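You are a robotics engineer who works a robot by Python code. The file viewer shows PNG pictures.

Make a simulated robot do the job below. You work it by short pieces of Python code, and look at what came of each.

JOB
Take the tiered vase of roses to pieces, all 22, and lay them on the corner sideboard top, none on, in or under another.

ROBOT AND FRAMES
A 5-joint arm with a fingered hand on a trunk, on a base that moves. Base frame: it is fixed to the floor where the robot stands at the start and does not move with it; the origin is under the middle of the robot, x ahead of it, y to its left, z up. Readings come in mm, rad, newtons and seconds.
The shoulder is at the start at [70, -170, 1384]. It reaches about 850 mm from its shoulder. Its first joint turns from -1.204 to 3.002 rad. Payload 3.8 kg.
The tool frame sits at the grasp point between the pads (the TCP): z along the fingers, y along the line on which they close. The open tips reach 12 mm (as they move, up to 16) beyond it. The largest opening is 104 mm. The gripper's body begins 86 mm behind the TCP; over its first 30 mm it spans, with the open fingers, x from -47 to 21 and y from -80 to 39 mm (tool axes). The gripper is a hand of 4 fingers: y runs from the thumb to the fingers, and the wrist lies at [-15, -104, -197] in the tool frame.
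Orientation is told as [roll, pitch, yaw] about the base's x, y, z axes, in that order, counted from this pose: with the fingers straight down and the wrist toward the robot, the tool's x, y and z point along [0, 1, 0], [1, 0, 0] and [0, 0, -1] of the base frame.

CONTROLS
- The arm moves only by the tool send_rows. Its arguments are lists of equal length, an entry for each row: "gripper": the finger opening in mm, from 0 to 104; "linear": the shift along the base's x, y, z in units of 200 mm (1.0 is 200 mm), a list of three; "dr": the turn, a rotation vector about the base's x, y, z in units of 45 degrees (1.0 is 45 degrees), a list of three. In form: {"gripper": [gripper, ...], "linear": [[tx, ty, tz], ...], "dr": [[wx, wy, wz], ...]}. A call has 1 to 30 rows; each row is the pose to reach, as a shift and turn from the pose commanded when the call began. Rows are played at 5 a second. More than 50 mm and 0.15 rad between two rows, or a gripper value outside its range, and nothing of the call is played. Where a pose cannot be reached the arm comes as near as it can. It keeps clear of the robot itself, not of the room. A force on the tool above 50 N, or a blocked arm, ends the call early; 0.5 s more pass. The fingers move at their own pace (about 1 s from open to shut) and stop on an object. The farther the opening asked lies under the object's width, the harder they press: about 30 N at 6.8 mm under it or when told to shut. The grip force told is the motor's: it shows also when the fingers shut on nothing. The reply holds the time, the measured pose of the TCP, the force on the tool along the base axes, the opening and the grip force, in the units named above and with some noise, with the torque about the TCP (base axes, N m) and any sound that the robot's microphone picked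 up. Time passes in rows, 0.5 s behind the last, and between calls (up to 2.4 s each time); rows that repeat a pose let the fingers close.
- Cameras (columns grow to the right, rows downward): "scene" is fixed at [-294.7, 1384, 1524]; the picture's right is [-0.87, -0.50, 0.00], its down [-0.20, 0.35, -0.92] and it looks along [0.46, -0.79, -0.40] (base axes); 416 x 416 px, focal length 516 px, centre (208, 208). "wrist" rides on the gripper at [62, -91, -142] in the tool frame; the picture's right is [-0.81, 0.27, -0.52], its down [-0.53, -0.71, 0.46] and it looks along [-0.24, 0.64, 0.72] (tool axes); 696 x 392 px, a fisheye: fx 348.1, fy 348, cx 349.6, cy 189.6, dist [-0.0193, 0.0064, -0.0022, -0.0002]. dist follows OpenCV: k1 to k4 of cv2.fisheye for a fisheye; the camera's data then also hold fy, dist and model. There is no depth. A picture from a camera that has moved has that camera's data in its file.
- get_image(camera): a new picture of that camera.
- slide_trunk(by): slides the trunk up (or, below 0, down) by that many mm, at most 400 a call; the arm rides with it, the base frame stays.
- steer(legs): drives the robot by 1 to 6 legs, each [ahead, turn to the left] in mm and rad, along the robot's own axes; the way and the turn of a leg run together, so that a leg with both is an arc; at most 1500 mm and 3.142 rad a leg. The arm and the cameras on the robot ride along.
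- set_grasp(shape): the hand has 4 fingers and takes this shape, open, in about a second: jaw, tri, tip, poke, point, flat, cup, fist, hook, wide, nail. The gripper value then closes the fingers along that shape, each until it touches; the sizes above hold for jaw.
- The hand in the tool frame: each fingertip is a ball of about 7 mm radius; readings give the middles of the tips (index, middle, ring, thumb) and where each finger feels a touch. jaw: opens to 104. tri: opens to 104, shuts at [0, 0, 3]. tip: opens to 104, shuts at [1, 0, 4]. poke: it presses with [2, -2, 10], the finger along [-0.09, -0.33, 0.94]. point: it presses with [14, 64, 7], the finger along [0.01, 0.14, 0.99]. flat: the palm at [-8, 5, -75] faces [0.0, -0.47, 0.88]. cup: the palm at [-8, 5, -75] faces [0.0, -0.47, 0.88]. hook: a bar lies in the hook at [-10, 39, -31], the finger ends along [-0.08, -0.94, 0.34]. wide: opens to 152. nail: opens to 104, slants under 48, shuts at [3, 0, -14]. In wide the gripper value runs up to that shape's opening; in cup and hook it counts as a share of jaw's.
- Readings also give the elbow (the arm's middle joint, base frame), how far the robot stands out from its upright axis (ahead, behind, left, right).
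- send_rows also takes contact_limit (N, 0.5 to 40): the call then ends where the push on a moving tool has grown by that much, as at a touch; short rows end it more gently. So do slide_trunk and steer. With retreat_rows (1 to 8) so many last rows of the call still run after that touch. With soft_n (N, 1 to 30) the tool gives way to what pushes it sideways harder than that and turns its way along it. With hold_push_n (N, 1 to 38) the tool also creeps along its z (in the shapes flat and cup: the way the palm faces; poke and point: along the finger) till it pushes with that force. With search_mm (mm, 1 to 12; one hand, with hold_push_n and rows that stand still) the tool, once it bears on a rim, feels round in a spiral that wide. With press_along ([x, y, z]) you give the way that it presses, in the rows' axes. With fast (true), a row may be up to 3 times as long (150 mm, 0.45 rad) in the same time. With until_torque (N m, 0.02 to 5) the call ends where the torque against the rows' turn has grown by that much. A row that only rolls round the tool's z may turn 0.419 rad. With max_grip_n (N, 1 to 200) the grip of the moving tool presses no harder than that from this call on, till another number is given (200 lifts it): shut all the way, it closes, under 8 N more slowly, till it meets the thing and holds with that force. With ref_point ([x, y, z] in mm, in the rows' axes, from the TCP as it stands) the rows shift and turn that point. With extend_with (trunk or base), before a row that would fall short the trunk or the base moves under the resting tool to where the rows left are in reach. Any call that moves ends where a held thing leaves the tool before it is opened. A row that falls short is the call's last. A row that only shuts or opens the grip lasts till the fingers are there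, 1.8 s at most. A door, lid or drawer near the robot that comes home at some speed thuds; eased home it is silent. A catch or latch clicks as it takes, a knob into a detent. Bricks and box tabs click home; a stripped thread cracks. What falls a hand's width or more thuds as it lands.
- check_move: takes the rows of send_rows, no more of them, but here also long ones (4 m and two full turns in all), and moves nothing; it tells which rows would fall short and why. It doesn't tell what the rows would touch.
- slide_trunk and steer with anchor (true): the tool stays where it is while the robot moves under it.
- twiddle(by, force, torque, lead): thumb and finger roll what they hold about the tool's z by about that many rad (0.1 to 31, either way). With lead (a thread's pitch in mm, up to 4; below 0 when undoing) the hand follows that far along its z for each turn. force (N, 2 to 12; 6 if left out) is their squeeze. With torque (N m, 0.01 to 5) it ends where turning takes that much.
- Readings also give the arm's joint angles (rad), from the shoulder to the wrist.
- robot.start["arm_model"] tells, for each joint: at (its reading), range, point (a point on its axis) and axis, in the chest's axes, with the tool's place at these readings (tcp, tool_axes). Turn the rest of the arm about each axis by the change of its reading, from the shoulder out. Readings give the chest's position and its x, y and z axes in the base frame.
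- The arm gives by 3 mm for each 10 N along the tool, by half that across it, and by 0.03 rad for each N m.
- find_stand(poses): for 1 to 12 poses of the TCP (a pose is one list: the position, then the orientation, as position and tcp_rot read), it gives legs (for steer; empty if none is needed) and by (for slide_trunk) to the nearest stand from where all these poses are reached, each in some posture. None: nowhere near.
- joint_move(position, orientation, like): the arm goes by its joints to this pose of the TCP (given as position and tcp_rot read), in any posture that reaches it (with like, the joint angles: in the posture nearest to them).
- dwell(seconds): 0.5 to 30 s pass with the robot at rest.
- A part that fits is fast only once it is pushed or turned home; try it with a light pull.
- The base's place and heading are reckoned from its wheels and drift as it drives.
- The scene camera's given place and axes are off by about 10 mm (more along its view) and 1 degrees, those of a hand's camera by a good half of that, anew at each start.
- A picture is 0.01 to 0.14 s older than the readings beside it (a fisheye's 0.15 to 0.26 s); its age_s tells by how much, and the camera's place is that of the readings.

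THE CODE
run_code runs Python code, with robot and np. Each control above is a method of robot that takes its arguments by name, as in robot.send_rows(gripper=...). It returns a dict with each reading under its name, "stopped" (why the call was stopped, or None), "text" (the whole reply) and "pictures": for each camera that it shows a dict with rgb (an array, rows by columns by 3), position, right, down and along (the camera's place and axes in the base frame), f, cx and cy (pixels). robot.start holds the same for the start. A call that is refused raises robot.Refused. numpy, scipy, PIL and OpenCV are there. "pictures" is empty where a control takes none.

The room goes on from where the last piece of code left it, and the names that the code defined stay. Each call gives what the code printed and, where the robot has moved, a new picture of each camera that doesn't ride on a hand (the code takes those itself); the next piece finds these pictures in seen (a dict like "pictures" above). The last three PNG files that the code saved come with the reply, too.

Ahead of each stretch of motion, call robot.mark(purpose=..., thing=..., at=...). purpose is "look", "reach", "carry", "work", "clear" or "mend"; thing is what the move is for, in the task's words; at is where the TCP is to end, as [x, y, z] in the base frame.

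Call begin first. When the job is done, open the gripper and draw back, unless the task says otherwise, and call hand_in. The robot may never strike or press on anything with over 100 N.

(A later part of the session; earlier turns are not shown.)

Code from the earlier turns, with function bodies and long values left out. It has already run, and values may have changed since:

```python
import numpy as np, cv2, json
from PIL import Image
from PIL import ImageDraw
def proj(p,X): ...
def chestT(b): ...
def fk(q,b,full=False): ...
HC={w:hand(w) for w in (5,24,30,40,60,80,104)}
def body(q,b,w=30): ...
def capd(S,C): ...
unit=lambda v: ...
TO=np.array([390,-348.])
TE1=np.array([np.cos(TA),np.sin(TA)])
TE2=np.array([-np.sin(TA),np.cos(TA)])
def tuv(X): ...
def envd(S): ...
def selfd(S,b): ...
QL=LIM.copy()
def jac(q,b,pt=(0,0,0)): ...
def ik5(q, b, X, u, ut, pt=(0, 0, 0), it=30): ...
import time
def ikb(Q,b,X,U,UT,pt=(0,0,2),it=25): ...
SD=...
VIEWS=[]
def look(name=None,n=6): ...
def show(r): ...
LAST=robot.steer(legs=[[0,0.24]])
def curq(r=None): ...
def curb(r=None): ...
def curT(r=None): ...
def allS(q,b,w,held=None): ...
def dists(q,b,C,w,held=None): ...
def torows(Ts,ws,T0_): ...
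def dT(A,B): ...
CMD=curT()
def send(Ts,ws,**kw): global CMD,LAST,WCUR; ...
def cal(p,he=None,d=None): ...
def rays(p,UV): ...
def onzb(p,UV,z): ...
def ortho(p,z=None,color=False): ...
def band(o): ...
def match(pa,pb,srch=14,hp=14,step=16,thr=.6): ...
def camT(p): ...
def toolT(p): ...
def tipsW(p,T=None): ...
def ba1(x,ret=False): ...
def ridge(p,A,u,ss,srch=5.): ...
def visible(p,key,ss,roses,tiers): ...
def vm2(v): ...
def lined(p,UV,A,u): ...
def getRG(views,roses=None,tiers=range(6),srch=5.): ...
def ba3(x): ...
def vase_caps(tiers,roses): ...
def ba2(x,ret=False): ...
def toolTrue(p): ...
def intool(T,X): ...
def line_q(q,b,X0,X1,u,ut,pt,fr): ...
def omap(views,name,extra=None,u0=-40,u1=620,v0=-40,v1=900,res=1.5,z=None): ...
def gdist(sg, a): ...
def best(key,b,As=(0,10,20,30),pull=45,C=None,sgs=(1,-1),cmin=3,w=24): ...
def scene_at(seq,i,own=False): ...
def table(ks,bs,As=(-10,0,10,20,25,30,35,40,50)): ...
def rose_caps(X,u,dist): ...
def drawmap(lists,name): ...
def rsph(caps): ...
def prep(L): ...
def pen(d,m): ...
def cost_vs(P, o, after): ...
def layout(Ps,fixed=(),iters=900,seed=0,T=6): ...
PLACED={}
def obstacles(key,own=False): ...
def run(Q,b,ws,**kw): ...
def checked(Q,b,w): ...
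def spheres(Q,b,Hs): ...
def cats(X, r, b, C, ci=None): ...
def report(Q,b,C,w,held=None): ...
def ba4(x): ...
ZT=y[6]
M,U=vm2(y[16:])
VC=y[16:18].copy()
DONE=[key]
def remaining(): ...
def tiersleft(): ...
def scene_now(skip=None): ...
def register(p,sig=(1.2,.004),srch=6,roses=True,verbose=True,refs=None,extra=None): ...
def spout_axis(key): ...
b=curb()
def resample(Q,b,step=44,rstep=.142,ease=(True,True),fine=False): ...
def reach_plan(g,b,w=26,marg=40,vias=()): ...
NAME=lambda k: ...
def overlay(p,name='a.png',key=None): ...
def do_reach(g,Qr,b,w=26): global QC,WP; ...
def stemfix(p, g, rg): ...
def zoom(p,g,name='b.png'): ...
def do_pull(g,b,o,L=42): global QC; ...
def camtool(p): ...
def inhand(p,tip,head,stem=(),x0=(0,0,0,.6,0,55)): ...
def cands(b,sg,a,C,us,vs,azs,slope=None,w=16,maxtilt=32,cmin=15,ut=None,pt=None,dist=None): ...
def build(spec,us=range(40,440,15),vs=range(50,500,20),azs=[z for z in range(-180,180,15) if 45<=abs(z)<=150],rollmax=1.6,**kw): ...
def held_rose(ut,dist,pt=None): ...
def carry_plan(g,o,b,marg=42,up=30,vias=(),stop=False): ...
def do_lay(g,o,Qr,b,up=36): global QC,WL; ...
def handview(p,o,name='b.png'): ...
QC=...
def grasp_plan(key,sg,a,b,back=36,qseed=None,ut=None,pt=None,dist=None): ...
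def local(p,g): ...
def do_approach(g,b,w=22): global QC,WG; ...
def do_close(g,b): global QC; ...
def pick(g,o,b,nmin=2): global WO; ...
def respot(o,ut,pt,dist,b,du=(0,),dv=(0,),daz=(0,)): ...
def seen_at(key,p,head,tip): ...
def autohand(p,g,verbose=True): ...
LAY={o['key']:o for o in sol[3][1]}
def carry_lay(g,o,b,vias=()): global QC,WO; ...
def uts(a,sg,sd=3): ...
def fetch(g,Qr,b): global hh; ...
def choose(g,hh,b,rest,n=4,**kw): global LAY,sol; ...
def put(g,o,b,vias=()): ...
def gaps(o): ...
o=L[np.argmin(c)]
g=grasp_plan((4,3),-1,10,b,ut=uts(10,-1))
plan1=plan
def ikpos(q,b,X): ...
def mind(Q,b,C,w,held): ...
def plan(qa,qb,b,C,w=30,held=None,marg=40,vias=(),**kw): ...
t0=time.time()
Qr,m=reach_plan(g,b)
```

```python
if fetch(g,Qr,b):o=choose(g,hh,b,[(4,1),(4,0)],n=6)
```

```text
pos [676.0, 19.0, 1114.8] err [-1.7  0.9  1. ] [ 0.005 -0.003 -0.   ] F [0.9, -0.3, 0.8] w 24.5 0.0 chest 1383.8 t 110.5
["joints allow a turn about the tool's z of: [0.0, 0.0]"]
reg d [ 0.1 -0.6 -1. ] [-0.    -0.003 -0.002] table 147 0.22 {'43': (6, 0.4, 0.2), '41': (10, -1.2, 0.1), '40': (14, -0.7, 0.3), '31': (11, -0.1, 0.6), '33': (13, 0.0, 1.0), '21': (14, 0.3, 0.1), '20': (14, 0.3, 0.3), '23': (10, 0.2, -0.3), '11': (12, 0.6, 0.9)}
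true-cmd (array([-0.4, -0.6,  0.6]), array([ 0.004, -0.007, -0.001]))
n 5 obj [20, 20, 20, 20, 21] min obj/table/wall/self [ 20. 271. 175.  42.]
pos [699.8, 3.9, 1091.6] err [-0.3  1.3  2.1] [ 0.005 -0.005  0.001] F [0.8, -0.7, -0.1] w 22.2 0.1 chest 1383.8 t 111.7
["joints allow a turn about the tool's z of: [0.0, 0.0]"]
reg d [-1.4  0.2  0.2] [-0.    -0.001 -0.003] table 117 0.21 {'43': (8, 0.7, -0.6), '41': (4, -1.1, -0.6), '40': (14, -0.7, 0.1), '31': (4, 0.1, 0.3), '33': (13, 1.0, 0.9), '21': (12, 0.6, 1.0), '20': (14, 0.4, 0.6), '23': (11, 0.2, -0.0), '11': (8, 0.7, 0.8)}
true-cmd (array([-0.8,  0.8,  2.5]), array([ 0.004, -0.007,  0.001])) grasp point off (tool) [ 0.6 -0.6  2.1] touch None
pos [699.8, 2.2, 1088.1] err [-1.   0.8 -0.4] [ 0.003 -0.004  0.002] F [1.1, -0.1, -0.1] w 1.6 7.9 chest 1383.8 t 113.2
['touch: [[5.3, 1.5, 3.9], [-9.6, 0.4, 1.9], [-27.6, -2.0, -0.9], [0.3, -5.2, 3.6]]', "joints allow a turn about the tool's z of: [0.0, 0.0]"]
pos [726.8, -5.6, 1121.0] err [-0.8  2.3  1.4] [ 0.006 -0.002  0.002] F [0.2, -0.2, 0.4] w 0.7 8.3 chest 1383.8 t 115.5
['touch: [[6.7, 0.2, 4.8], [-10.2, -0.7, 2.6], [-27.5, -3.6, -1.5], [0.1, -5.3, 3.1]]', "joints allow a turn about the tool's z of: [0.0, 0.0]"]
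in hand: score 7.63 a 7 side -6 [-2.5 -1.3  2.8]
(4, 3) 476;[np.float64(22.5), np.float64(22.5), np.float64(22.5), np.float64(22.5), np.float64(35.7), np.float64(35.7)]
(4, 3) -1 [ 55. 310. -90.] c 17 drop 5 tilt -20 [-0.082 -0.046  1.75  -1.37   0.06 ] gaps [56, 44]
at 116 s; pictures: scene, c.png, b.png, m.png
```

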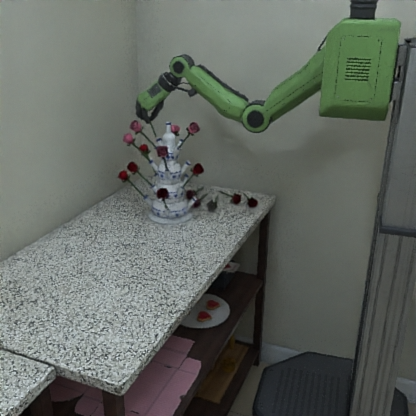

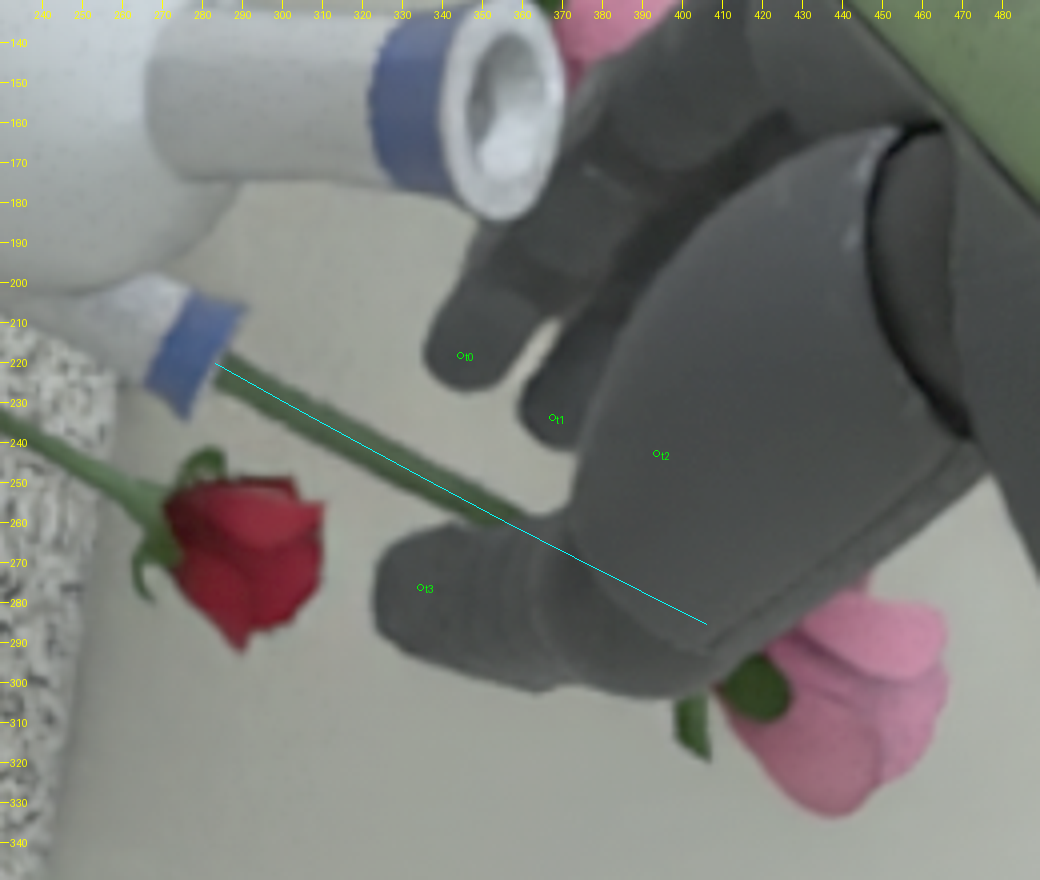

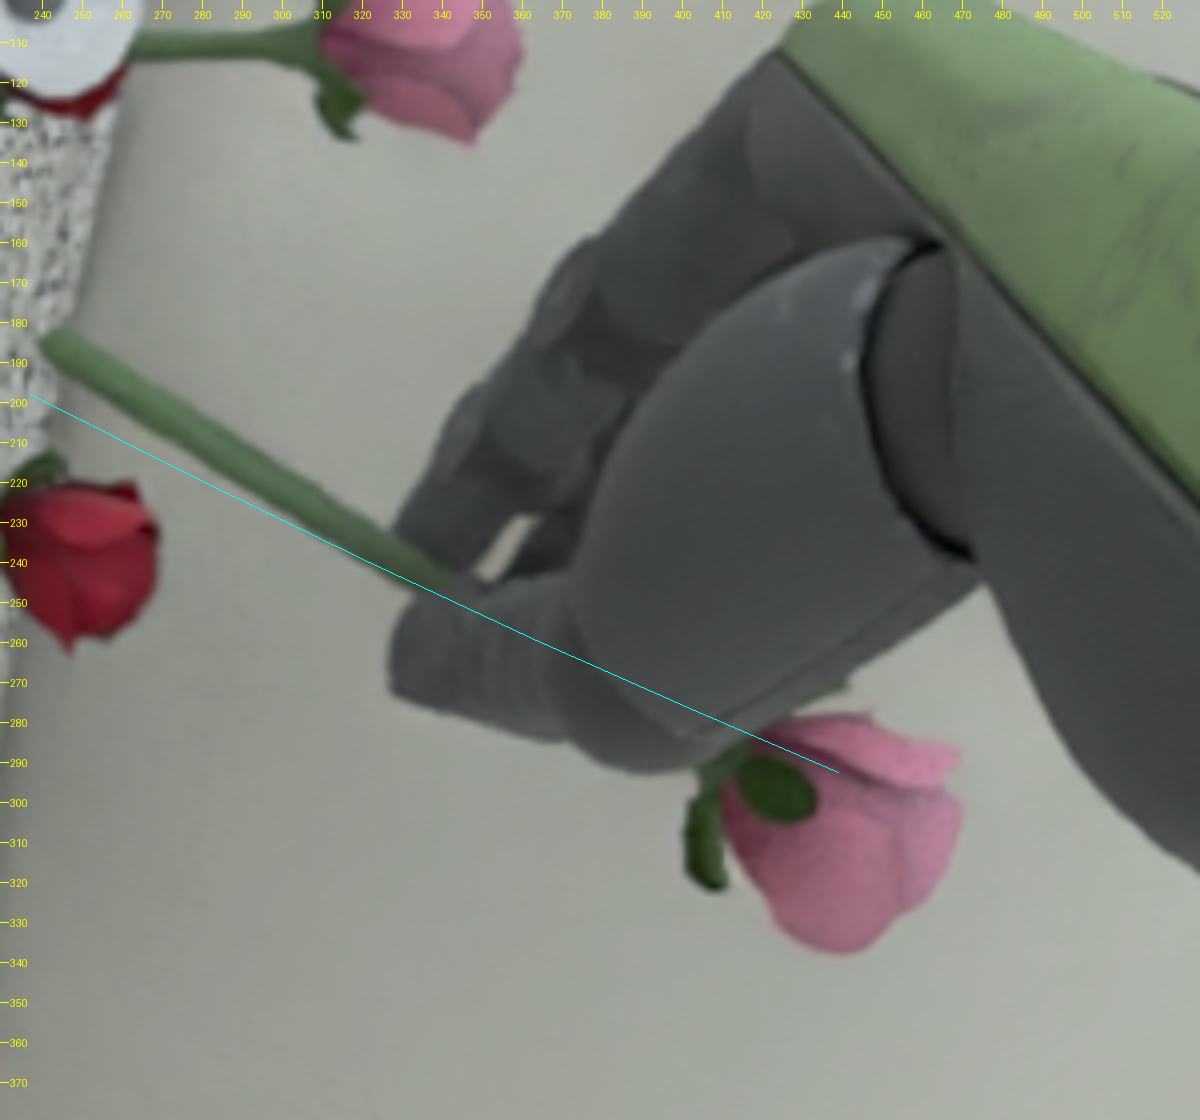

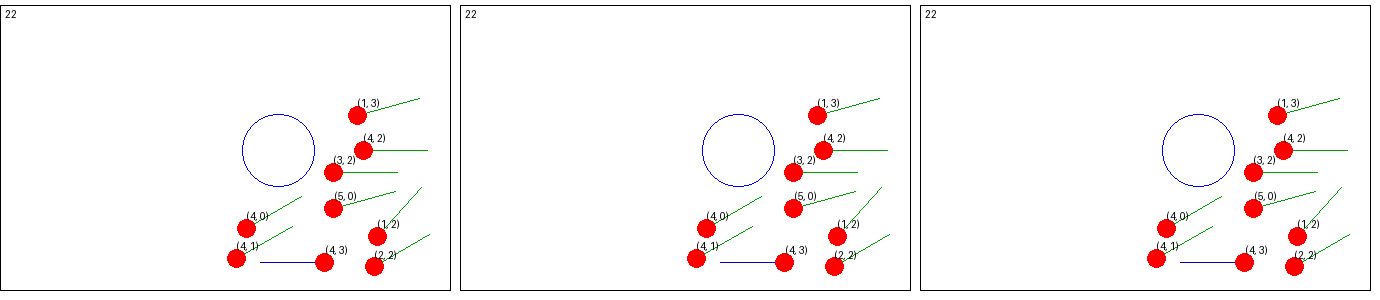

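```python
print([(i,v['name']) for i,v in enumerate(VIEWS)])
def sideview(p,z0=790,z1=1140,res=.36,hw=95):
    q=cal(p);d=unit(np.r_[VC-q['position'][:2],0]);e=np.array([d[1],-d[0],0]);zz=np.arange(z1,z0,-res);xx=np.arange(-hw,hw,res);Xx,Zz=np.meshgrid(xx,zz)
    X=np.r_[VC,0]+Xx.reshape(-1,1)*e+Zz.reshape(-1,1)*[0,0,1];uv=proj(q,X).astype(np.float32)
    im=cv2.remap(p['rgb'],uv[:,0].reshape(Xx.shape),uv[:,1].reshape(Xx.shape),cv2.INTER_CUBIC).astype(float);im=np.clip((im-30)/150,0,1)**.9*255;im=Image.fromarray(im.astype(np.uint8));dr=ImageDraw.Draw(im)
    for z in range(int(np.ceil(z0/10)*10),z1,10):
        y_=(z1-z)/res;dr.line([0,y_,10,y_],fill='red');dr.text((12,y_-5),str(z),fill='red');dr.line([hw/res-4,y_,hw/res+4,y_],fill='red')
        if z%20==0:
            for x in range(-80,90,10):dr.ellipse([(x+hw)/res-1,y_-1,(x+hw)/res+1,y_+1],fill='lime' if x%20==0 else 'yellow')
    print(p['name'],q['position'].round(),np.linalg.norm(VC-q['position'][:2]).round());return np.array(im)
vs_=[v for v in VIEWS if v['name'] in('pre(2, 2)','pre(1, 2)','pre(4, 2)')]
Image.fromarray(np.hstack([sideview(v) for v in vs_])).save('a.png')
```

```text
[(0, 'start'), (1, 'turn'), (2, 'mid'), (3, 'pre50'), (4, 'at50'), (5, 'held50'), (6, 'out50'), (7, 'preplace50'), (8, 'down50'), (9, 'laid50'), (10, 'laid50b'), (11, 'pre(2, 2)'), (12, 'at(2, 2)'), (13, 'held'), (14, 'out'), (15, 'preplace'), (16, 'laid(2, 2)'), (17, 'pre(1, 2)'), (18, 'at(1, 2)'), (19, 'out'), (20, 'laid(1, 2)'), (21, 'pre(3, 2)'), (22, 'at(3, 2)'), (23, 'out'), (24, 'preplace'), (25, 'laid(3, 2)'), (26, 'pre(4, 2)'), (27, 'at(4, 2)'), (28, 'out'), (29, 'laid(4, 2)'), (30, 'pre(1, 3)'), (31, 'at(1, 3)'), (32, 'out'), (33, 'laid(1, 3)'), (34, 'pre(4, 3)'), (35, 'at(4, 3)'), (36, 'out')]
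pre(2, 2) [ 402. -184.  983.] 306.0
pre(1, 2) [313. -81. 911.] 329.0
pre(4, 2) [ 418. -179. 1057.] 291.0
at 116 s; pictures: a.png
```

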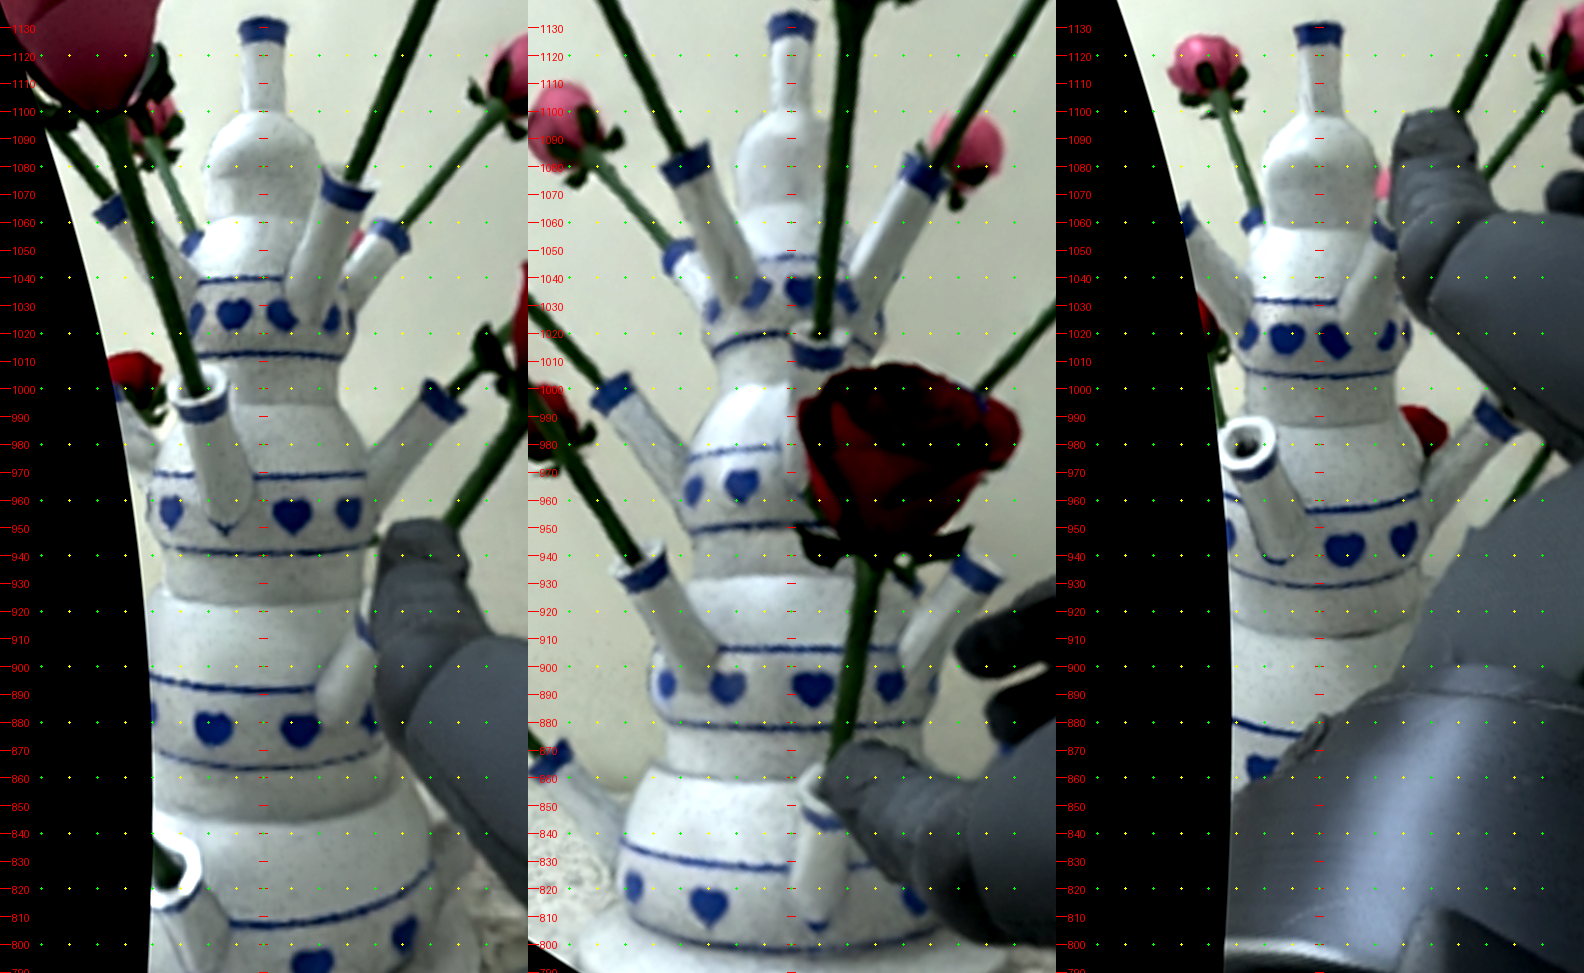

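```python
L=cands(b,-1,5,scene_now(),range(55,80,8),range(270,320,10),range(-105,-75,5),ut=hh[4],pt=hh[3],dist=g['dist']);P=prep(L)
c=P['base']+sum(cost_vs(P,x,True)[0] for x in PLACED.values())+cost_vs(P,LAY[4,1],False)[0]+cost_vs(P,LAY[4,0],False)[0]
for i in np.argsort(c)[:5]:print(L[i]['g'],'c %.0f drop %.0f tilt %.0f'%(L[i]['c'],L[i]['drop'],L[i]['tilt']),gaps(L[i]),c[i].round(1))
o=L[np.argmin(c)];o['key']=(4,3)
Qr,m=carry_plan(g,o,b)
for q in Qr[::2]:print(q,fk(q,b)[:3,3].round())
if m[0]>5 and m[2]>10 and checked(Qr,b,0):do_lay(g,o,Qr,b)
```

```text
[ 55. 290. -95.] c 26 drop 5 tilt -15 [36, 38] 1.8
[ 63. 280. -95.] c 30 drop 5 tilt -9 [27, 33] 2.0
[ 55. 280. -95.] c 30 drop 5 tilt -9 [26, 40] 2.2
[  55.  280. -100.] c 32 drop 5 tilt -17 [26, 36] 2.9
[  55.  290. -100.] c 28 drop 5 tilt -21 [36, 36] 3.4
n 13 obj [16, 42, 41, 47, 45, 42, 44, 45, 50, 51, 62, 62, 46] min obj/table/wall/self [ 16.  34. 147.  26.]
[ 0.76   0.003  1.486 -1.51  -1.099] [ 718.  -25. 1130.]
[ 0.645  0.085  1.795 -1.748 -1.04 ] [ 656.  -82. 1142.]
[ 0.483  0.106  1.992 -1.904 -0.925] [ 582. -102. 1102.]
[ 0.305  0.087  2.053 -1.892 -0.678] [ 525.  -96. 1038.]
[ 0.141  0.057  2.032 -1.762 -0.398] [484. -82. 971.]
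[-0.008  0.026  1.981 -1.586 -0.123] [447. -66. 910.]
[-0.144 -0.003  1.91  -1.381  0.146] [410. -51. 853.]
[-0.148 -0.003  1.822 -1.288  0.146] [410. -51. 827.]
pos [409.5, -48.6, 822.6] err [-1.   2.3 -0.5] [0.004 0.001 0.   ] F [0.4, -0.3, -0.7] w 0.2 8.5 chest 1383.8 t 119.1
['touch: [[5.4, 2.7, 3.8], [-10.8, -1.7, 2.1], [-26.2, -3.0, -1.2], [-0.3, -5.0, 3.2]]', "joints allow a turn about the tool's z of: [0.0, 0.0]"]
pos [409.1, -50.0, 857.7] err [-1.4  0.9 -1.4] [ 0.004 -0.002  0.   ] F [0.0, -1.0, 0.1] w 24.3 0.1 chest 1383.8 t 121.2
["joints allow a turn about the tool's z of: [0.0, 0.0]"]
at 121 s; pictures: scene, l.png
```

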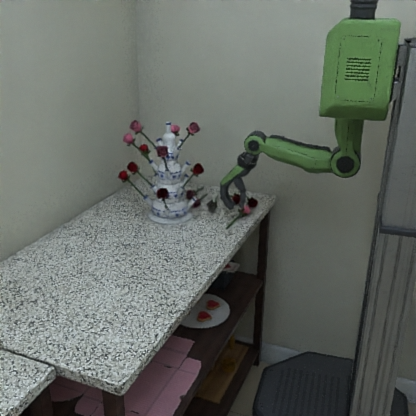

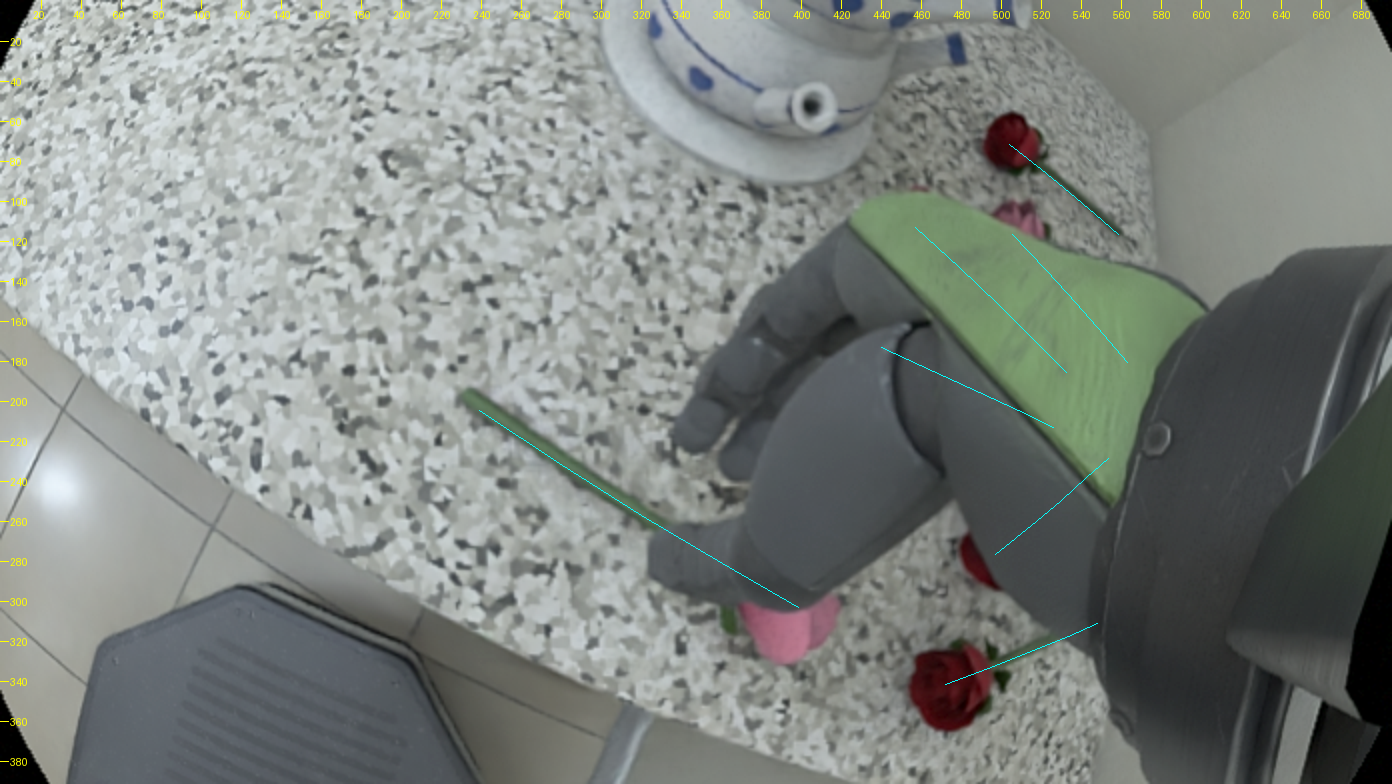

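```python
ZB={1:ZT,2:866.,3:930.,4:994.,5:1058.}   # foot heights in the stack
RB={1:62,2:50,3:41,4:33,5:20}
def tier_ik(t,b,zc,pt=(-9,0,3)):
    ph=np.arctan2(*(M[min(t,4),0][:2]-VC)[::-1])+np.pi/4;out=[]
    for k in range(4):
        e=np.array([np.cos(ph+k*np.pi/2),np.sin(ph+k*np.pi/2),0])
        Q,er=ikb(SD,b,np.r_[VC,zc],e,np.array([0,1.,0]),pt)
        for q in Q[er<.3]:
            T=fk(q,b)
            if T[2,2]<-.8 and not any(np.abs(q-x[2]).max()<.05 for x in out):out.append((round(np.degrees(np.arctan2(e[1],e[0]))),round(np.degrees(np.arcsin(T[2,0]))),q,round(selfd(body(q,b)[1],b)+15)))
    return out
for th in(28,35,42,50,58,66,75):
    for h in(1290,1384,1480):
        b_=np.array([-.5,-.2,np.radians(th),h]);print(th,h,' | '.join(str([(x[0],x[1],x[3]) for x in tier_ik(t,b_,ZB[t]+50)]) for t in(4,3,2)))
```

```text
28 1290 [(26, -14, 83)] | [(-19, 19, 85)] | [(26, -12, 67)]
28 1384 [(26, -13, 70)] | [(-19, 22, 82)] | [(26, -11, 63)]
28 1480 [(26, -11, 65)] | [(-19, 27, 77)] | [(26, -9, 58)]
35 1290 [(26, -20, 110), (26, 27, 214)] | [(-19, 10, 115)] | [(26, -17, 101)]
35 1384 [(26, -18, 103), (26, 3, 174)] | [(-19, 15, 112)] | [(26, -14, 94)]
35 1480 [(26, -15, 96)] | [(-19, 23, 106)] | [(26, -11, 84)]
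42 1290 [(116, 1, 204), (26, -27, 142)] | [(71, 8, 221), (71, -31, 223), (-19, -1, 142)] | [(26, -23, 135), (26, 3, 204)]
42 1384 [(26, -24, 137), (26, 19, 231)] | [(-19, 5, 137)] | [(26, -18, 124)]
42 1480 [(26, -19, 128)] | [(-19, 16, 131)] | [(26, -13, 110)]
50 1290 [(116, 20, 213)] | [(71, 28, 239)] | [(116, -10, 236), (26, -29, 171)]
50 1384 [(116, 3, 226), (26, -32, 174)] | [(71, -9, 243), (-19, -9, 159)] | [(26, -22, 157)]
50 1480 [(26, -24, 163)] | [(-109, -3, 133), (-109, -11, 143), (-19, 3, 151), (-19, 32, 180)] | [(26, -15, 138)]
58 1290 [(116, 31, 225)] | [] | [(116, 9, 237)]
58 1384 [(116, 17, 233)] | [(71, 21, 247), (-19, -24, 175)] | [(-64, 22, 174), (26, -27, 186), (26, 33, 236), (26, 19, 243)]
58 1480 [(116, -15, 247), (-64, 28, 185), (26, -30, 191)] | [(71, -32, 209), (-19, -14, 164), (-19, 26, 207)] | [(26, -17, 164)]
66 1290 [] | [] | []
66 1384 [] | [(71, 31, 247)] | [(116, -11, 247), (-64, 35, 201), (26, -33, 207)]
66 1480 [(116, 2, 247)] | [(71, 0, 242), (-19, -29, 172), (-19, 22, 229)] | [(-64, 21, 167), (-64, -25, 156), (26, -19, 186)]
75 1290 [] | [] | []
75 1384 [] | [] | []
75 1480 [] | [(71, 16, 235)] | [(116, -34, 205), (-64, 30, 183), (26, -17, 206), (26, -10, 214)]
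at 121 s; pictures: none, as the robot has not moved
```

```python
RM={t:np.linalg.norm(M[t,0][:2]-VC) for t in(1,2,3,4)}
def piece_caps(t,xy,yaw,z0=None):
    z0=ZT if z0 is None else z0;C=[]
    if t==5:return np.array([[*xy,z0+15,*xy,z0+25,21],[*xy,z0+20,*xy,z0+66,9]])
    r=RB[t]-26
    for k in range(4):
        e=np.array([np.cos(yaw+k*np.pi/2),np.sin(yaw+k*np.pi/2)]);e2=np.array([np.cos(yaw+k*np.pi/2+.785),np.sin(yaw+k*np.pi/2+.785)])
        C+=[[*(xy+(RM[t]-3)*e),z0+64,*(xy+(RM[t]-30)*e),z0+33,9],[*(xy+(RM[t]-3)*e),z0+15,*xy,z0+15,9],[*(xy+r*e2),z0+18,*(xy+r*.6*e2),z0+42,27],[*(xy+r*e),z0+18,*(xy+r*.6*e),z0+42,27]]
    return np.array(C)
def caps2sph(C): return np.vstack([np.c_[C[:,:3],C[:,6]],np.c_[C[:,3:6],C[:,6]],np.c_[(C[:,:3]+C[:,3:6])/2,C[:,6]]])
def cands_piece(t,b,up,pt,hc,C,us,vs,w,yaw_t,cmin=15):
    # up: vertical in tool axes; pt: tool point on the piece's axis, hc above its foot; yaw_t: a spout's direction in tool axes
    G=np.array([(u_,v_) for u_ in us for v_ in vs],float);X=np.c_[TO+G[:,:1]*TE1+G[:,1:2]*TE2,np.full(len(G),ZT+hc)];R_=RM[t]+9 if t<5 else 21
    ok=(G[:,0]>RB[t]+35)&(np.linalg.norm(X[:,:2]-VC,axis=1)>R_+100)&(G[:,1]>R_+15);G,X=G[ok],X[ok];out=[];seen_=[]
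    for sd in([.3,.3,1.4,-1.,0],[.1,.5,.9,.1,.5],[.5,0,1.2,-1.2,-1.2],[.5,.3,1.2,-1.2,1.5]):
        Q,e=ikb(np.tile(sd,(len(G),1)),b,X,np.array([0,0,1.]),up,pt,it=25)
        for i in np.where(e<.3)[0]:
            if any(ee[i]<.3 and np.abs(QQ[i]-Q[i]).max()<.05 for QQ,ee in seen_):continue
            T,S,nf=body(Q[i],b,w);dt,dw=envd(S);c=min(capd(S[::2],C).min()-2,dw.min()+5,selfd(S,b)+15,dt.min()+10)
            if c>cmin:
                d=T[:3,:3]@yaw_t;yaw=np.arctan2(d[1],d[0]);cp=piece_caps(t,X[i,:2],yaw)
                out.append(dict(key='T%d'%t,t=t,g=np.r_[G[i],np.degrees(yaw)],X=X[i],u=np.array([0,0,1.]),ut=up,pt=np.array(pt,float),q=Q[i],c=c,drop=0,tilt=0,sg=1,S=S[S[:,2]-S[:,3]<ZT+100],caps=cp,rs=caps2sph(cp),yaw=yaw,b=b,pen=2*abs(Q[i][4])))
        seen_.append((Q,e))
    return out
def prep(L):
    for o in L:
        if 't' not in o:o['rs']=rsph(o['caps'])
    n=max(len(o['S']) for o in L)
    return dict(L=L,caps=np.array([o['caps'] for o in L]),rs=np.array([o['rs'] for o in L]),S=np.array([np.vstack([o['S'],np.tile(o['S'][:1],(n-len(o['S']),1))]) for o in L]),xy=np.array([o['X'][:2] for o in L]),
      base=np.array([o.get('pen',0)+.02*abs(o['tilt'])**1.5+.25*max(o['drop']-6,0)+.3*max(28-o['c'],0) for o in L]))
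def cost_vs(P,o,after):
    n=len(P['L']);d=np.full(n,200.);h=d.copy();k=np.where(np.linalg.norm(P['xy']-o['X'][:2],axis=1)<270)[0]
    if len(k):
        d[k]=capd(P['rs'][k].reshape(-1,4),o['caps']).min(1).reshape(len(k),-1).min(1)
        if after:h[k]=capd(P['S'][k].reshape(-1,4),o['caps']).min(1).reshape(len(k),-1).min(1)
        else:h[k]=capd(o['S'],P['caps'][k].reshape(-1,7)).min(0).reshape(len(k),-1).min(1)
    return pen(d,32)+pen(h,22),d,h
def drawmap(lists,name):
    ims=[]
    for lab,L in lists:
        im=Image.new('RGB',(560,300),'white');d=ImageDraw.Draw(im);f=lambda X:(lambda t:(555-t[1]/2,290-t[0]/2))(tuv(X)[0])
        d.rectangle([0,5,555,290],outline='black');a,c=f(VC);d.ellipse([a-36,c-36,a+36,c+36],outline='blue');d.text((5,8),str(lab),fill='black')
        for o in L:
            cp=o['caps']
            if 't' in o:
                a,c=f(o['X']);r=RB[o['t']]/2 if len(L)<30 else 2;d.ellipse([a-r,c-r,a+r,c+r],outline='blue')
                if len(L)<30:
                    for x in cp[1::4]:d.line([f(x[:3]),f(x[3:6])],fill='blue',width=5)
            else:d.line([f(cp[0,:3]),f(cp[0,3:6])],fill=(0,160,0) if o['sg']>0 else (0,0,200));a,c=f(cp[0,3:6]);r=2 if len(L)>30 else 9;d.ellipse([a-r,c-r,a+r,c+r],fill='red')
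            if 'key' in o and len(L)<30:d.text((a,c-18),str(o['key']),fill='black')
        ims.append(np.array(im))
    while len(ims)%3:ims.append(np.full_like(ims[0],255))
    Image.fromarray(np.vstack([np.hstack(ims[i:i+3]) for i in range(0,len(ims),3)])).save(name)
def upv(tilt): return np.array([np.sin(np.radians(tilt)),0,-np.cos(np.radians(tilt))])
def yawv(tilt): return unit(np.array([np.cos(np.radians(tilt)),1,np.sin(np.radians(tilt))]))
stand=lambda th,h:np.array([-.5,-.2,np.radians(th),h])
seq=DONE+[(4,1),(4,0),'T5','T4',(3,1),(3,0),(3,3),'T3',(2,1),(2,0),(2,3),'T2',(1,1),(1,0)]
def scene_at(seq,i,own=False):
    rest=seq[i+(0 if own else 1):];ti=[0,1]+[t for t in(2,3,4,5) if 'T%d'%t in rest]
    return vase_caps(ti,[r for r in rest if not isinstance(r,str)])
def tiersleft(): return [0,1]+[t for t in(2,3,4,5) if 'T%d'%t not in DONE]
L=[]
for bb in((35,1480),(58,1480),(58,1384)):
    for t,tl in((5,0),(4,-15),(2,-17)):
        L.append(((bb,t),cands_piece(t,stand(*bb),upv(tl),(-9,0,3),45,scene_at(seq,seq.index('T%d'%t)),range(60,520,20),range(60,1050,20),2*RB[t]+10,yawv(tl))))
drawmap(L,'m.png')
```

```text
at 121 s; pictures: m.png
```

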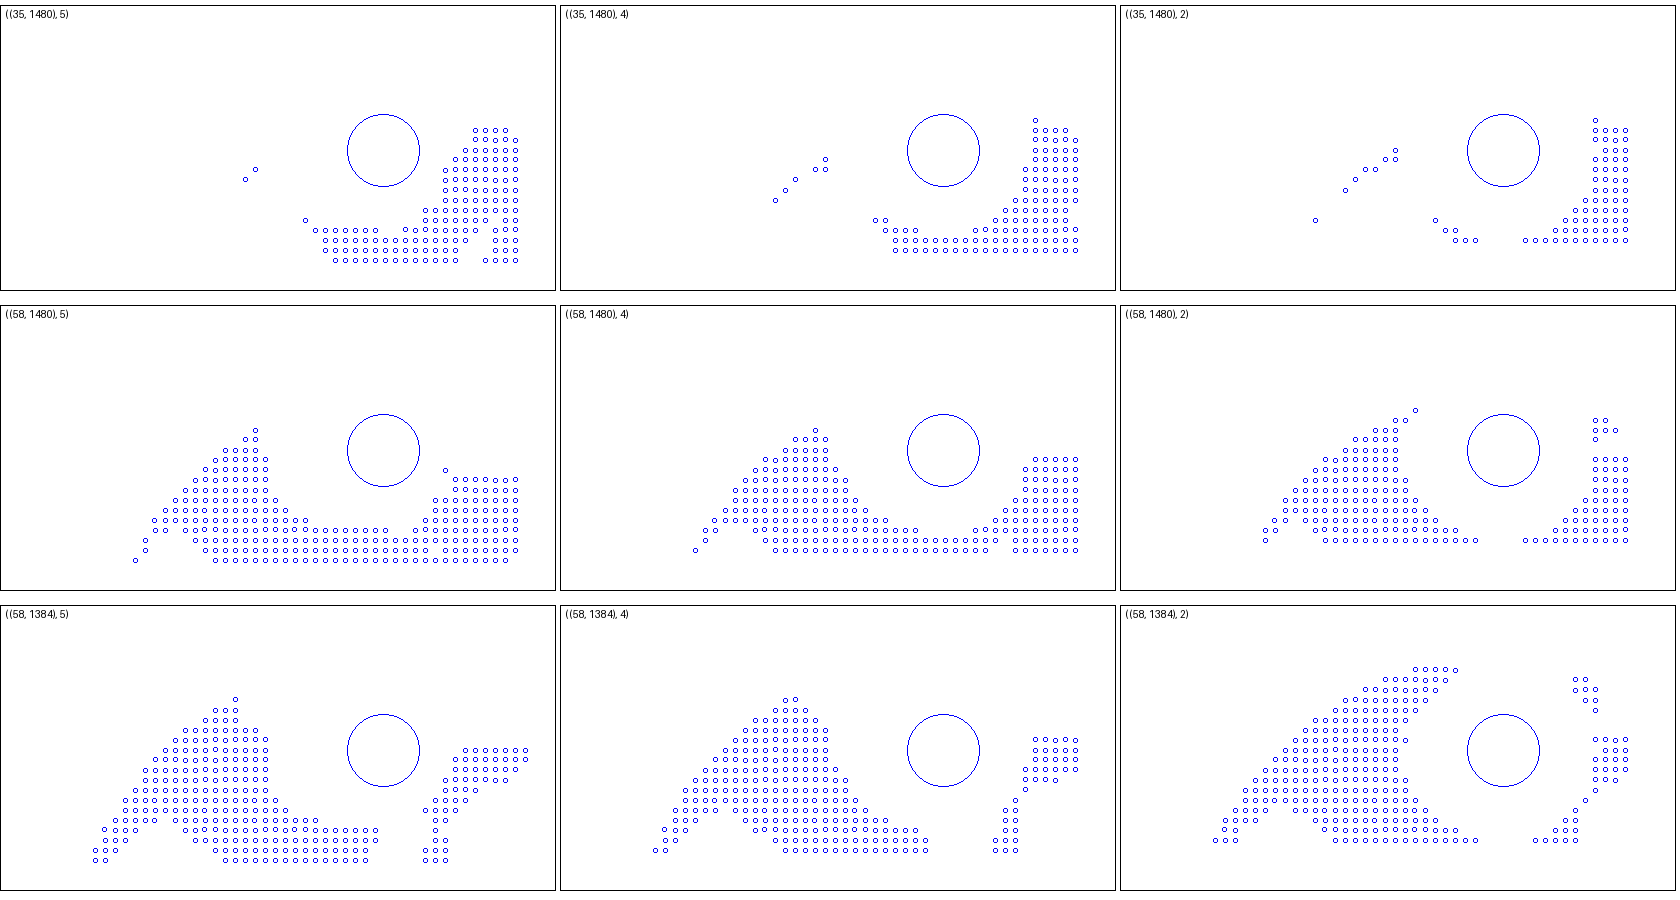

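```python
ks=[(4,0),(3,1),(3,0),(3,3),(2,1),(2,0),(2,3),(1,1),(1,0)]
bs=[(th,h) for th in(50,54,58,62) for h in(1410,1445,1480)]
table(ks,bs,As=(0,5,10,15,20,30))
for bb in bs:print(bb,' | '.join(str([(x[0],x[1]) for x in tier_ik(t,stand(*bb),ZB[t]+50)]) for t in(4,3,2)))
table([(4,1),(4,0)],[(th,h) for th in(26,28,30,33,36) for h in(1384,1445,1480)],As=(0,5,10,15,20,30))
```

```text
40              31              30              33              21              20              23              11              10             
(50, 1410) 16+10  18-5   |20+20  12-30  |28+0    7-0   |  .    20-10  |  .    27-0   |28+0    8-30  |27+5   27-0   |28+0   27-0   |28+0   27-0   
(50, 1445) 17+10  18-30  |18+0    9-30  |28+0    9-0   |  .    26-10  |19+0   27-0   |28+0    9-30  |27+5   27-0   |28+0   27-0   |28+0   27-0   
(50, 1480) 18+10    .    |28+0    9-30  |28+0   11-0   |  .    17-15  |28+0   27-0   |28+0    9-30  |27+5   27-0   |28+0   27-0   |28+0   27-0   
(54, 1410) 22+15  22-10  |28+0   20-15  |28+0   19-10  |  .     3-30  |14+5     .    |28+0    9-30  |28+0   27-0   |28+0   27-0   |28+0   27-0   
(54, 1445) 17+10  23-10  |21+0    9-30  |28+0    7-0   |21+5   26-5   |16+0   27-0   |28+0    8-30  |27+5   27-0   |28+0   27-0   |28+0   27-0   
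(54, 1480) 18+10  16-30  |28+0    9-30  |28+0   10-0   |18+15  23-10  |28+0   27-0   |28+0    8-30  |27+5   26-5   |28+0   27-0   |28+0   27-0   
(58, 1410) 20+15  21-10  |28+0   22-5   |28+0   27-0   |  .      .    |28+0     .    |28+0    9-30  |28+0   27-0   |28+0   27-0   |28+0   27-0   
(58, 1445) 22+15  22-10  |28+0   12-15  |28+0    5-0   |28+0   19-0   |28+0   27-0   |28+0    9-30  |27+5   27-0   |28+0   27-0   |28+0   27-0   
(58, 1480) 17+10  17-5   |28+0    8-30  |28+0    8-0   |27+5   26-5   |28+0   27-0   |28+0    8-30  |28+10  27-0   |28+0   27-0   |28+0   27-0   
(62, 1410) 18+15  19-10  |25+0   26-5   |28+0   23-20  |  .      .    |  .      .    |28+0   10-30  |27+5   27-0   |28+0   27-0   |28+0   27-0   
(62, 1445) 20+15  21-10  |28+0   18-5   |28+0   25-0   |  .     6-0   |28+0   27-0   |28+0    9-30  |28+0   27-0   |28+0   27-0   |28+0   27-0   
(62, 1480) 23+15  22-10  |28+0    7-30  |28+0    7-0   |28+0   27-0   |28+0   27-0   |28+0    9-30  |27+5   27-0   |28+0   27-0   |28+0   27-0   
(50, 1410) [(116, -6), (26, -30)] | [(-19, -7), (-19, 37)] | [(26, -20)]
(50, 1445) [(116, -32), (26, -27), (26, 32)] | [(-109, -18), (-19, -3), (-19, 35)] | [(26, -18)]
(50, 1480) [(26, -24)] | [(-109, -3), (-109, -11), (-19, 3), (-19, 32)] | [(26, -15)]
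(54, 1410) [(116, 4), (-64, 32), (26, -34)] | [(71, -35), (71, -3), (71, -17), (-19, -14), (-19, 32)] | [(26, -22)]
(54, 1445) [(116, -9), (-64, 24), (26, -31)] | [(71, -37), (-19, -10), (-19, 31)] | [(26, -19)]
(54, 1480) [(116, -35), (-64, 14), (26, -27), (26, 33), (26, 18)] | [(71, -37), (-19, -5), (-19, 29)] | [(26, -16)]
(58, 1410) [(116, 11)] | [(71, 12), (-19, -22)] | [(-154, 31), (-64, 17), (-64, -17), (26, -24)]
(58, 1445) [(116, 1), (-64, 35), (26, -34)] | [(71, -26), (-19, -18), (-19, 28)] | [(-64, 7), (-64, -9), (26, -21)]
(58, 1480) [(116, -15), (-64, 28), (26, -30)] | [(71, -32), (-19, -14), (-19, 26)] | [(26, -17)]
(62, 1410) [] | [(71, 20), (-19, -29)] | [(116, -36), (-154, 37), (-64, 26), (-64, -28), (26, -26), (26, 13)]
(62, 1445) [(116, 7)] | [(71, 7), (-19, -26), (-19, 25)] | [(-64, 20), (-64, -24), (26, -22)]
(62, 1480) [(116, -5), (-64, 35), (26, -34)] | [(71, -21), (-109, 27), (-19, -22), (-19, 24)] | [(-64, 13), (-64, -18), (26, -18)]
           41              40             
(26, 1384) 28+0     .    |20+10   3-30  
(26, 1445) 28+0     .    |20+10   3-30  
(26, 1480) 28+0     .    |20+10   3-30  
(28, 1384) 28+0     .    |20+10    .    
(28, 1445) 28+0     .    |20+10    .    
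(28, 1480) 28+0    4-20  |20+10    .    
(30, 1384)  4+0   14-30  |20+10    .    
(30, 1445) 28+0   16-30  |20+10    .    
(30, 1480) 28+0   16-30  |20+10    .    
(33, 1384)   .    13-30  |19+10    .    
(33, 1445) 18+0   13-30  |20+10    .    
(33, 1480) 26+0   14-30  |20+10    .    
(36, 1384)   .    11-30  |18+10    .    
(36, 1445)   .    13-30  |19+10    .    
(36, 1480) 17+0   13-30  |20+10    .
at 121 s; pictures: none, as the robot has not moved
```

```python
b1=stand(29,1445);b2=stand(58,1445);b3=stand(58,1320)
def buildp(t,b_,tl):
    L=cands_piece(t,b_,upv(tl),(-9,0,3),45,scene_at(seq,seq.index('T%d'%t)),range(60,520,20),range(200,1050,20),2*RB[t]+10,yawv(tl));print(t,len(L),end=';');return prep(L)
kw=dict(us=range(45,470,20),vs=range(230,980,20),azs=range(-180,180,15),rollmax=1.9)
def buildr(k,b_,ty):
    P=build([(k,b_,ty)],**kw)[0]
    for o in P['L']:o['pen']=1.5*abs(o['q'][4])+.1*max(55-o['g'][0],0)
    return prep(P['L'])
t0=time.time();PC={}
PC[4,1]=buildr((4,1),b1,[(1,10)]);PC[4,0]=buildr((4,0),b1,[(1,15)])
for k in[(3,1),(3,0),(3,3),(2,1),(2,0),(2,3),(1,1),(1,0)]:PC[k]=buildr(k,b2,[(1,10)])
for t,tl in((5,0),(4,1),(3,-18),(2,-8)):PC['T%d'%t]=buildp(t,b2,tl)
print(time.time()-t0)
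rest=[k for k in seq if k not in DONE];fx=list(PLACED.values())
sol=sorted([layout([PC[k] for k in rest],fx,iters=14*50,seed=i,T=25) for i in range(3)],key=lambda x:x[0]);print([round(x[0],1) for x in sol],time.time()-t0)
drawmap([(round(x[0]),x[1]+fx) for x in sol],'m.png')
```

```text
(4, 1) 165;(4, 0) 158;(3, 1) 850;(3, 0) 850;(3, 3) 850;(2, 1) 919;(2, 0) 921;(2, 3) 921;(1, 1) 1190;(1, 0) 1195;5 215;4 178;3 207;2 193;18.589629650115967
[np.float64(48.0), np.float64(64.3), np.float64(76.7)] 65.22919607162476
at 121 s; pictures: m.png
```

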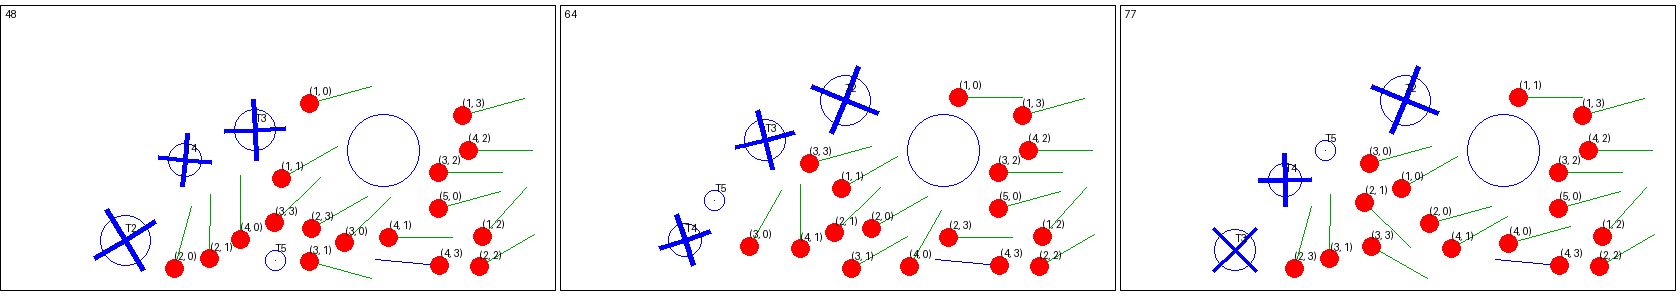

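```python
C=scene_now();bb=curb()
path=[np.r_[bb[:3],bb[3]+z] for z in(0,30,61)]+[np.r_[bb[:2],bb[2]+t,bb[3]+61] for t in np.linspace(0,np.radians(29)-bb[2],6)]
d=np.array([dists(QC,x,C,24)[1] for x in path]);print(d.round().T)
def rebase(call):
    global LAST,CMD,b
    b_old=curb();Tc=np.linalg.inv(chestT(b))@CMD;LAST=call();print(LAST['text'])
    b=curb();CMD=chestT(b)@Tc;print('cmd vs read',dT(curT(),CMD))
if d[:,0].min()>25:
    robot.mark(purpose='reach',thing=NAME((4,1)),at=(M[4,1]+57*U[4,1]).round().tolist())
    rebase(lambda:robot.slide_trunk(by=61))
    rebase(lambda:robot.steer(legs=[[0,float(np.radians(29)-b[2])]]))
    WB=look('turn2');register(WB,sig=(4,.01),srch=10);overlay(WB);print(dT(toolTrue(WB),CMD))
```

```text
[[ 24.  47.  75.  75.  55.  33.  12.  -1.  -5.]
 [ 41.  71. 102. 102. 102. 102. 102. 102. 102.]
 [174. 174. 174. 174. 178. 183. 187. 193. 198.]
 [ 26.  26.  26.  26.  26.  26.  26.  26.  26.]]
at 121 s; pictures: none, as the robot has not moved
```

```python
g=grasp_plan((4,1),1,10,b1,ut=uts(10,1));g5=grasp_plan((4,1),1,5,b1,ut=uts(5,1))
bh=np.r_[bb[:3],1445]
for back in(50,70,90):
    qv,e=ik5(g['qp'],b1,g['X']-back*g['dr'],g['u'],g['ut'],g['pt0'])
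    d=np.array([dists(qv,np.r_[bb[:2],t,1445],C,26)[1] for t in np.linspace(bb[2],b1[2]+.03,8)]);print(back,e,qv,d.round().T)
```

```text
(4, 1) grasp (28, 1, 10, 2) e 0.00 0.02 [-0.262  0.359  1.672  0.492  1.16 ] clear [ 29. 206.  74. 101.] pre [-0.299  0.493  1.639  0.539  1.252] 23 0.5 z [ 0.39  0.91 -0.17]
(4, 1) grasp (27, 1, 5, 2) e 0.00 0.00 [-0.226  0.333  1.577  0.632  1.202] clear [ 28. 187.  85.  96.] pre [-0.285  0.474  1.585  0.654  1.296] 24 0.25 z [ 0.37  0.93 -0.07]
50 0.000914473827652472 [-0.312  0.541  1.62   0.564  1.284] [[120. 102.  83.  64.  46.  35.  34.  20.]
 [211. 210. 209. 209. 209. 209. 209. 209.]
 [ -5.  -3.  -0.   4.   8.  12.  18.  24.]
 [138. 138. 138. 138. 138. 138. 138. 138.]]
70 8.135121118200348e-06 [-0.329  0.603  1.586  0.607  1.324] [[131. 115.  95.  76.  56.  39.  30.  29.]
 [212. 211. 210. 210. 210. 210. 210. 210.]
 [-23. -21. -18. -14. -10.  -5.   1.   7.]
 [150. 150. 150. 150. 150. 150. 150. 150.]]
90 0.0001244176687683536 [-0.343  0.657  1.545  0.657  1.359] [[143. 125. 110.  88.  69.  49.  32.  25.]
 [212. 211. 210. 210. 210. 210. 210. 210.]
 [-38. -35. -32. -28. -24. -19. -13.  -7.]
 [160. 160. 160. 160. 160. 160. 160. 160.]]
at 121 s; pictures: none, as the robot has not moved
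```

```python
def sweep(q,ba,bz,C,w,held=None,n=8): return np.array([dists(q,ba+(bz-ba)*t,C,w,held)[1] for t in np.linspace(0,1.08,n)]).min(0)
def via_turn(qa,qb,ba,bz,C,w,held=None,need=(38,45,35,25)):
    W=np.array([500,450,300,200,100]);rg=np.random.default_rng(0)
    def cost(q): return np.linalg.norm((q-qa)*W)+np.linalg.norm((q-qb)*W)+.05*np.linalg.norm((q-(qa+qb)/2)*W)+12*np.maximum(np.array(need)-sweep(q,ba,bz,C,w,held),0).sum()
    bq=(qa+qb)/2;bc=cost(bq)
    for i in range(500):
        q=np.clip(bq+rg.normal(size=5)*.25*(1-i/520)**2,QL[:,0],QL[:,1]);c=cost(q)
        if c<bc:bq,bc=q,c
    print('via',bq,sweep(bq,ba,bz,C,w,held).round(),fk(bq,ba)[:3,3].round(),fk(bq,bz)[:3,3].round());return bq
g=g5;qv=via_turn(QC,g['qp'],bh,b1,C,26)
Q=plan(QC,qv,bh,C,w=26);Qr=resample(Q,bh);m=report(Qr,bh,C,26)
Q2=plan(qv,g['qp'],b1,C,w=26);m2=report(resample(Q2,b1),b1,C,26)
```

```text
via [-0.373  0.23   1.677 -0.251  1.059] [38. 80. 87. 74.] [ 469. -109.  903.] [481.  17. 903.]
n 9 obj [73, 69, 67, 66, 62, 61, 61, 62, 60] min obj/table/wall/self [60. 80. 87. 29.]
n 9 obj [43, 40, 41, 40, 40, 41, 43, 31, 26] min obj/table/wall/self [26. 92. 39. 79.]
at 121 s; pictures: none, as the robot has not moved
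```

```python
robot.mark(purpose='reach',thing=NAME((4,1)),at=g['X'].round().tolist())
def rebase(call):
    global LAST,CMD,b
    Tc=np.linalg.inv(chestT(b))@CMD;LAST=call();b=curb();CMD=chestT(b)@Tc
    print(LAST['stopped'],b,np.degrees(b[2]).round(1),LAST['robot x, y, heading'],'cmd vs read',dT(curT(),CMD),LAST['time'])
rebase(lambda:robot.slide_trunk(by=61))
if checked(Qr,b,26):
    run(Qr,b,26);QC=Qr[-1]
    rebase(lambda:robot.steer(legs=[[0,float(np.radians(29)-b[2])]]))
    WB=look('turn2');register(WB,sig=(4,.01),srch=10);overlay(WB);print(dT(toolTrue(WB),CMD))
```

```text
None [   0.2      0.       0.242 1444.8  ] 13.9 [4.7, 1.9, 0.243] cmd vs read (array([-4.1,  2. , -0.7]), array([ 0.004, -0.   ,  0.   ])) 122.5
pos [466.6, -108.2, 901.8] err [-2.8  0.4 -1.2] [ 0.004 -0.    -0.   ] F [0.1, -0.4, -0.3] w 26.3 0.1 chest 1444.8 t 124.9
["joints allow a turn about the tool's z of: [0.0, 0.0]"]
None [   0.1   -0.4    0.5 1444.8] 28.7 [-1.0, -1.4, 0.504] cmd vs read (array([-1.8, -0.5,  0.1]), array([ 0.005,  0.001, -0.   ])) 126.3
reg d [0.5 1.8 0.1] [-0.001  0.001  0.002] table 542 0.12 {'31': (6, -0.7, 0.4), '21': (13, -0.7, 0.2), '20': (3, -0.6, -0.2), '23': (4, 0.5, -0.2), '11': (14, -0.5, 0.4)}
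(array([-2.2,  2.6, -0.9]), array([0.003, 0.003, 0.   ]))
at 126 s; pictures: scene, a.png
```

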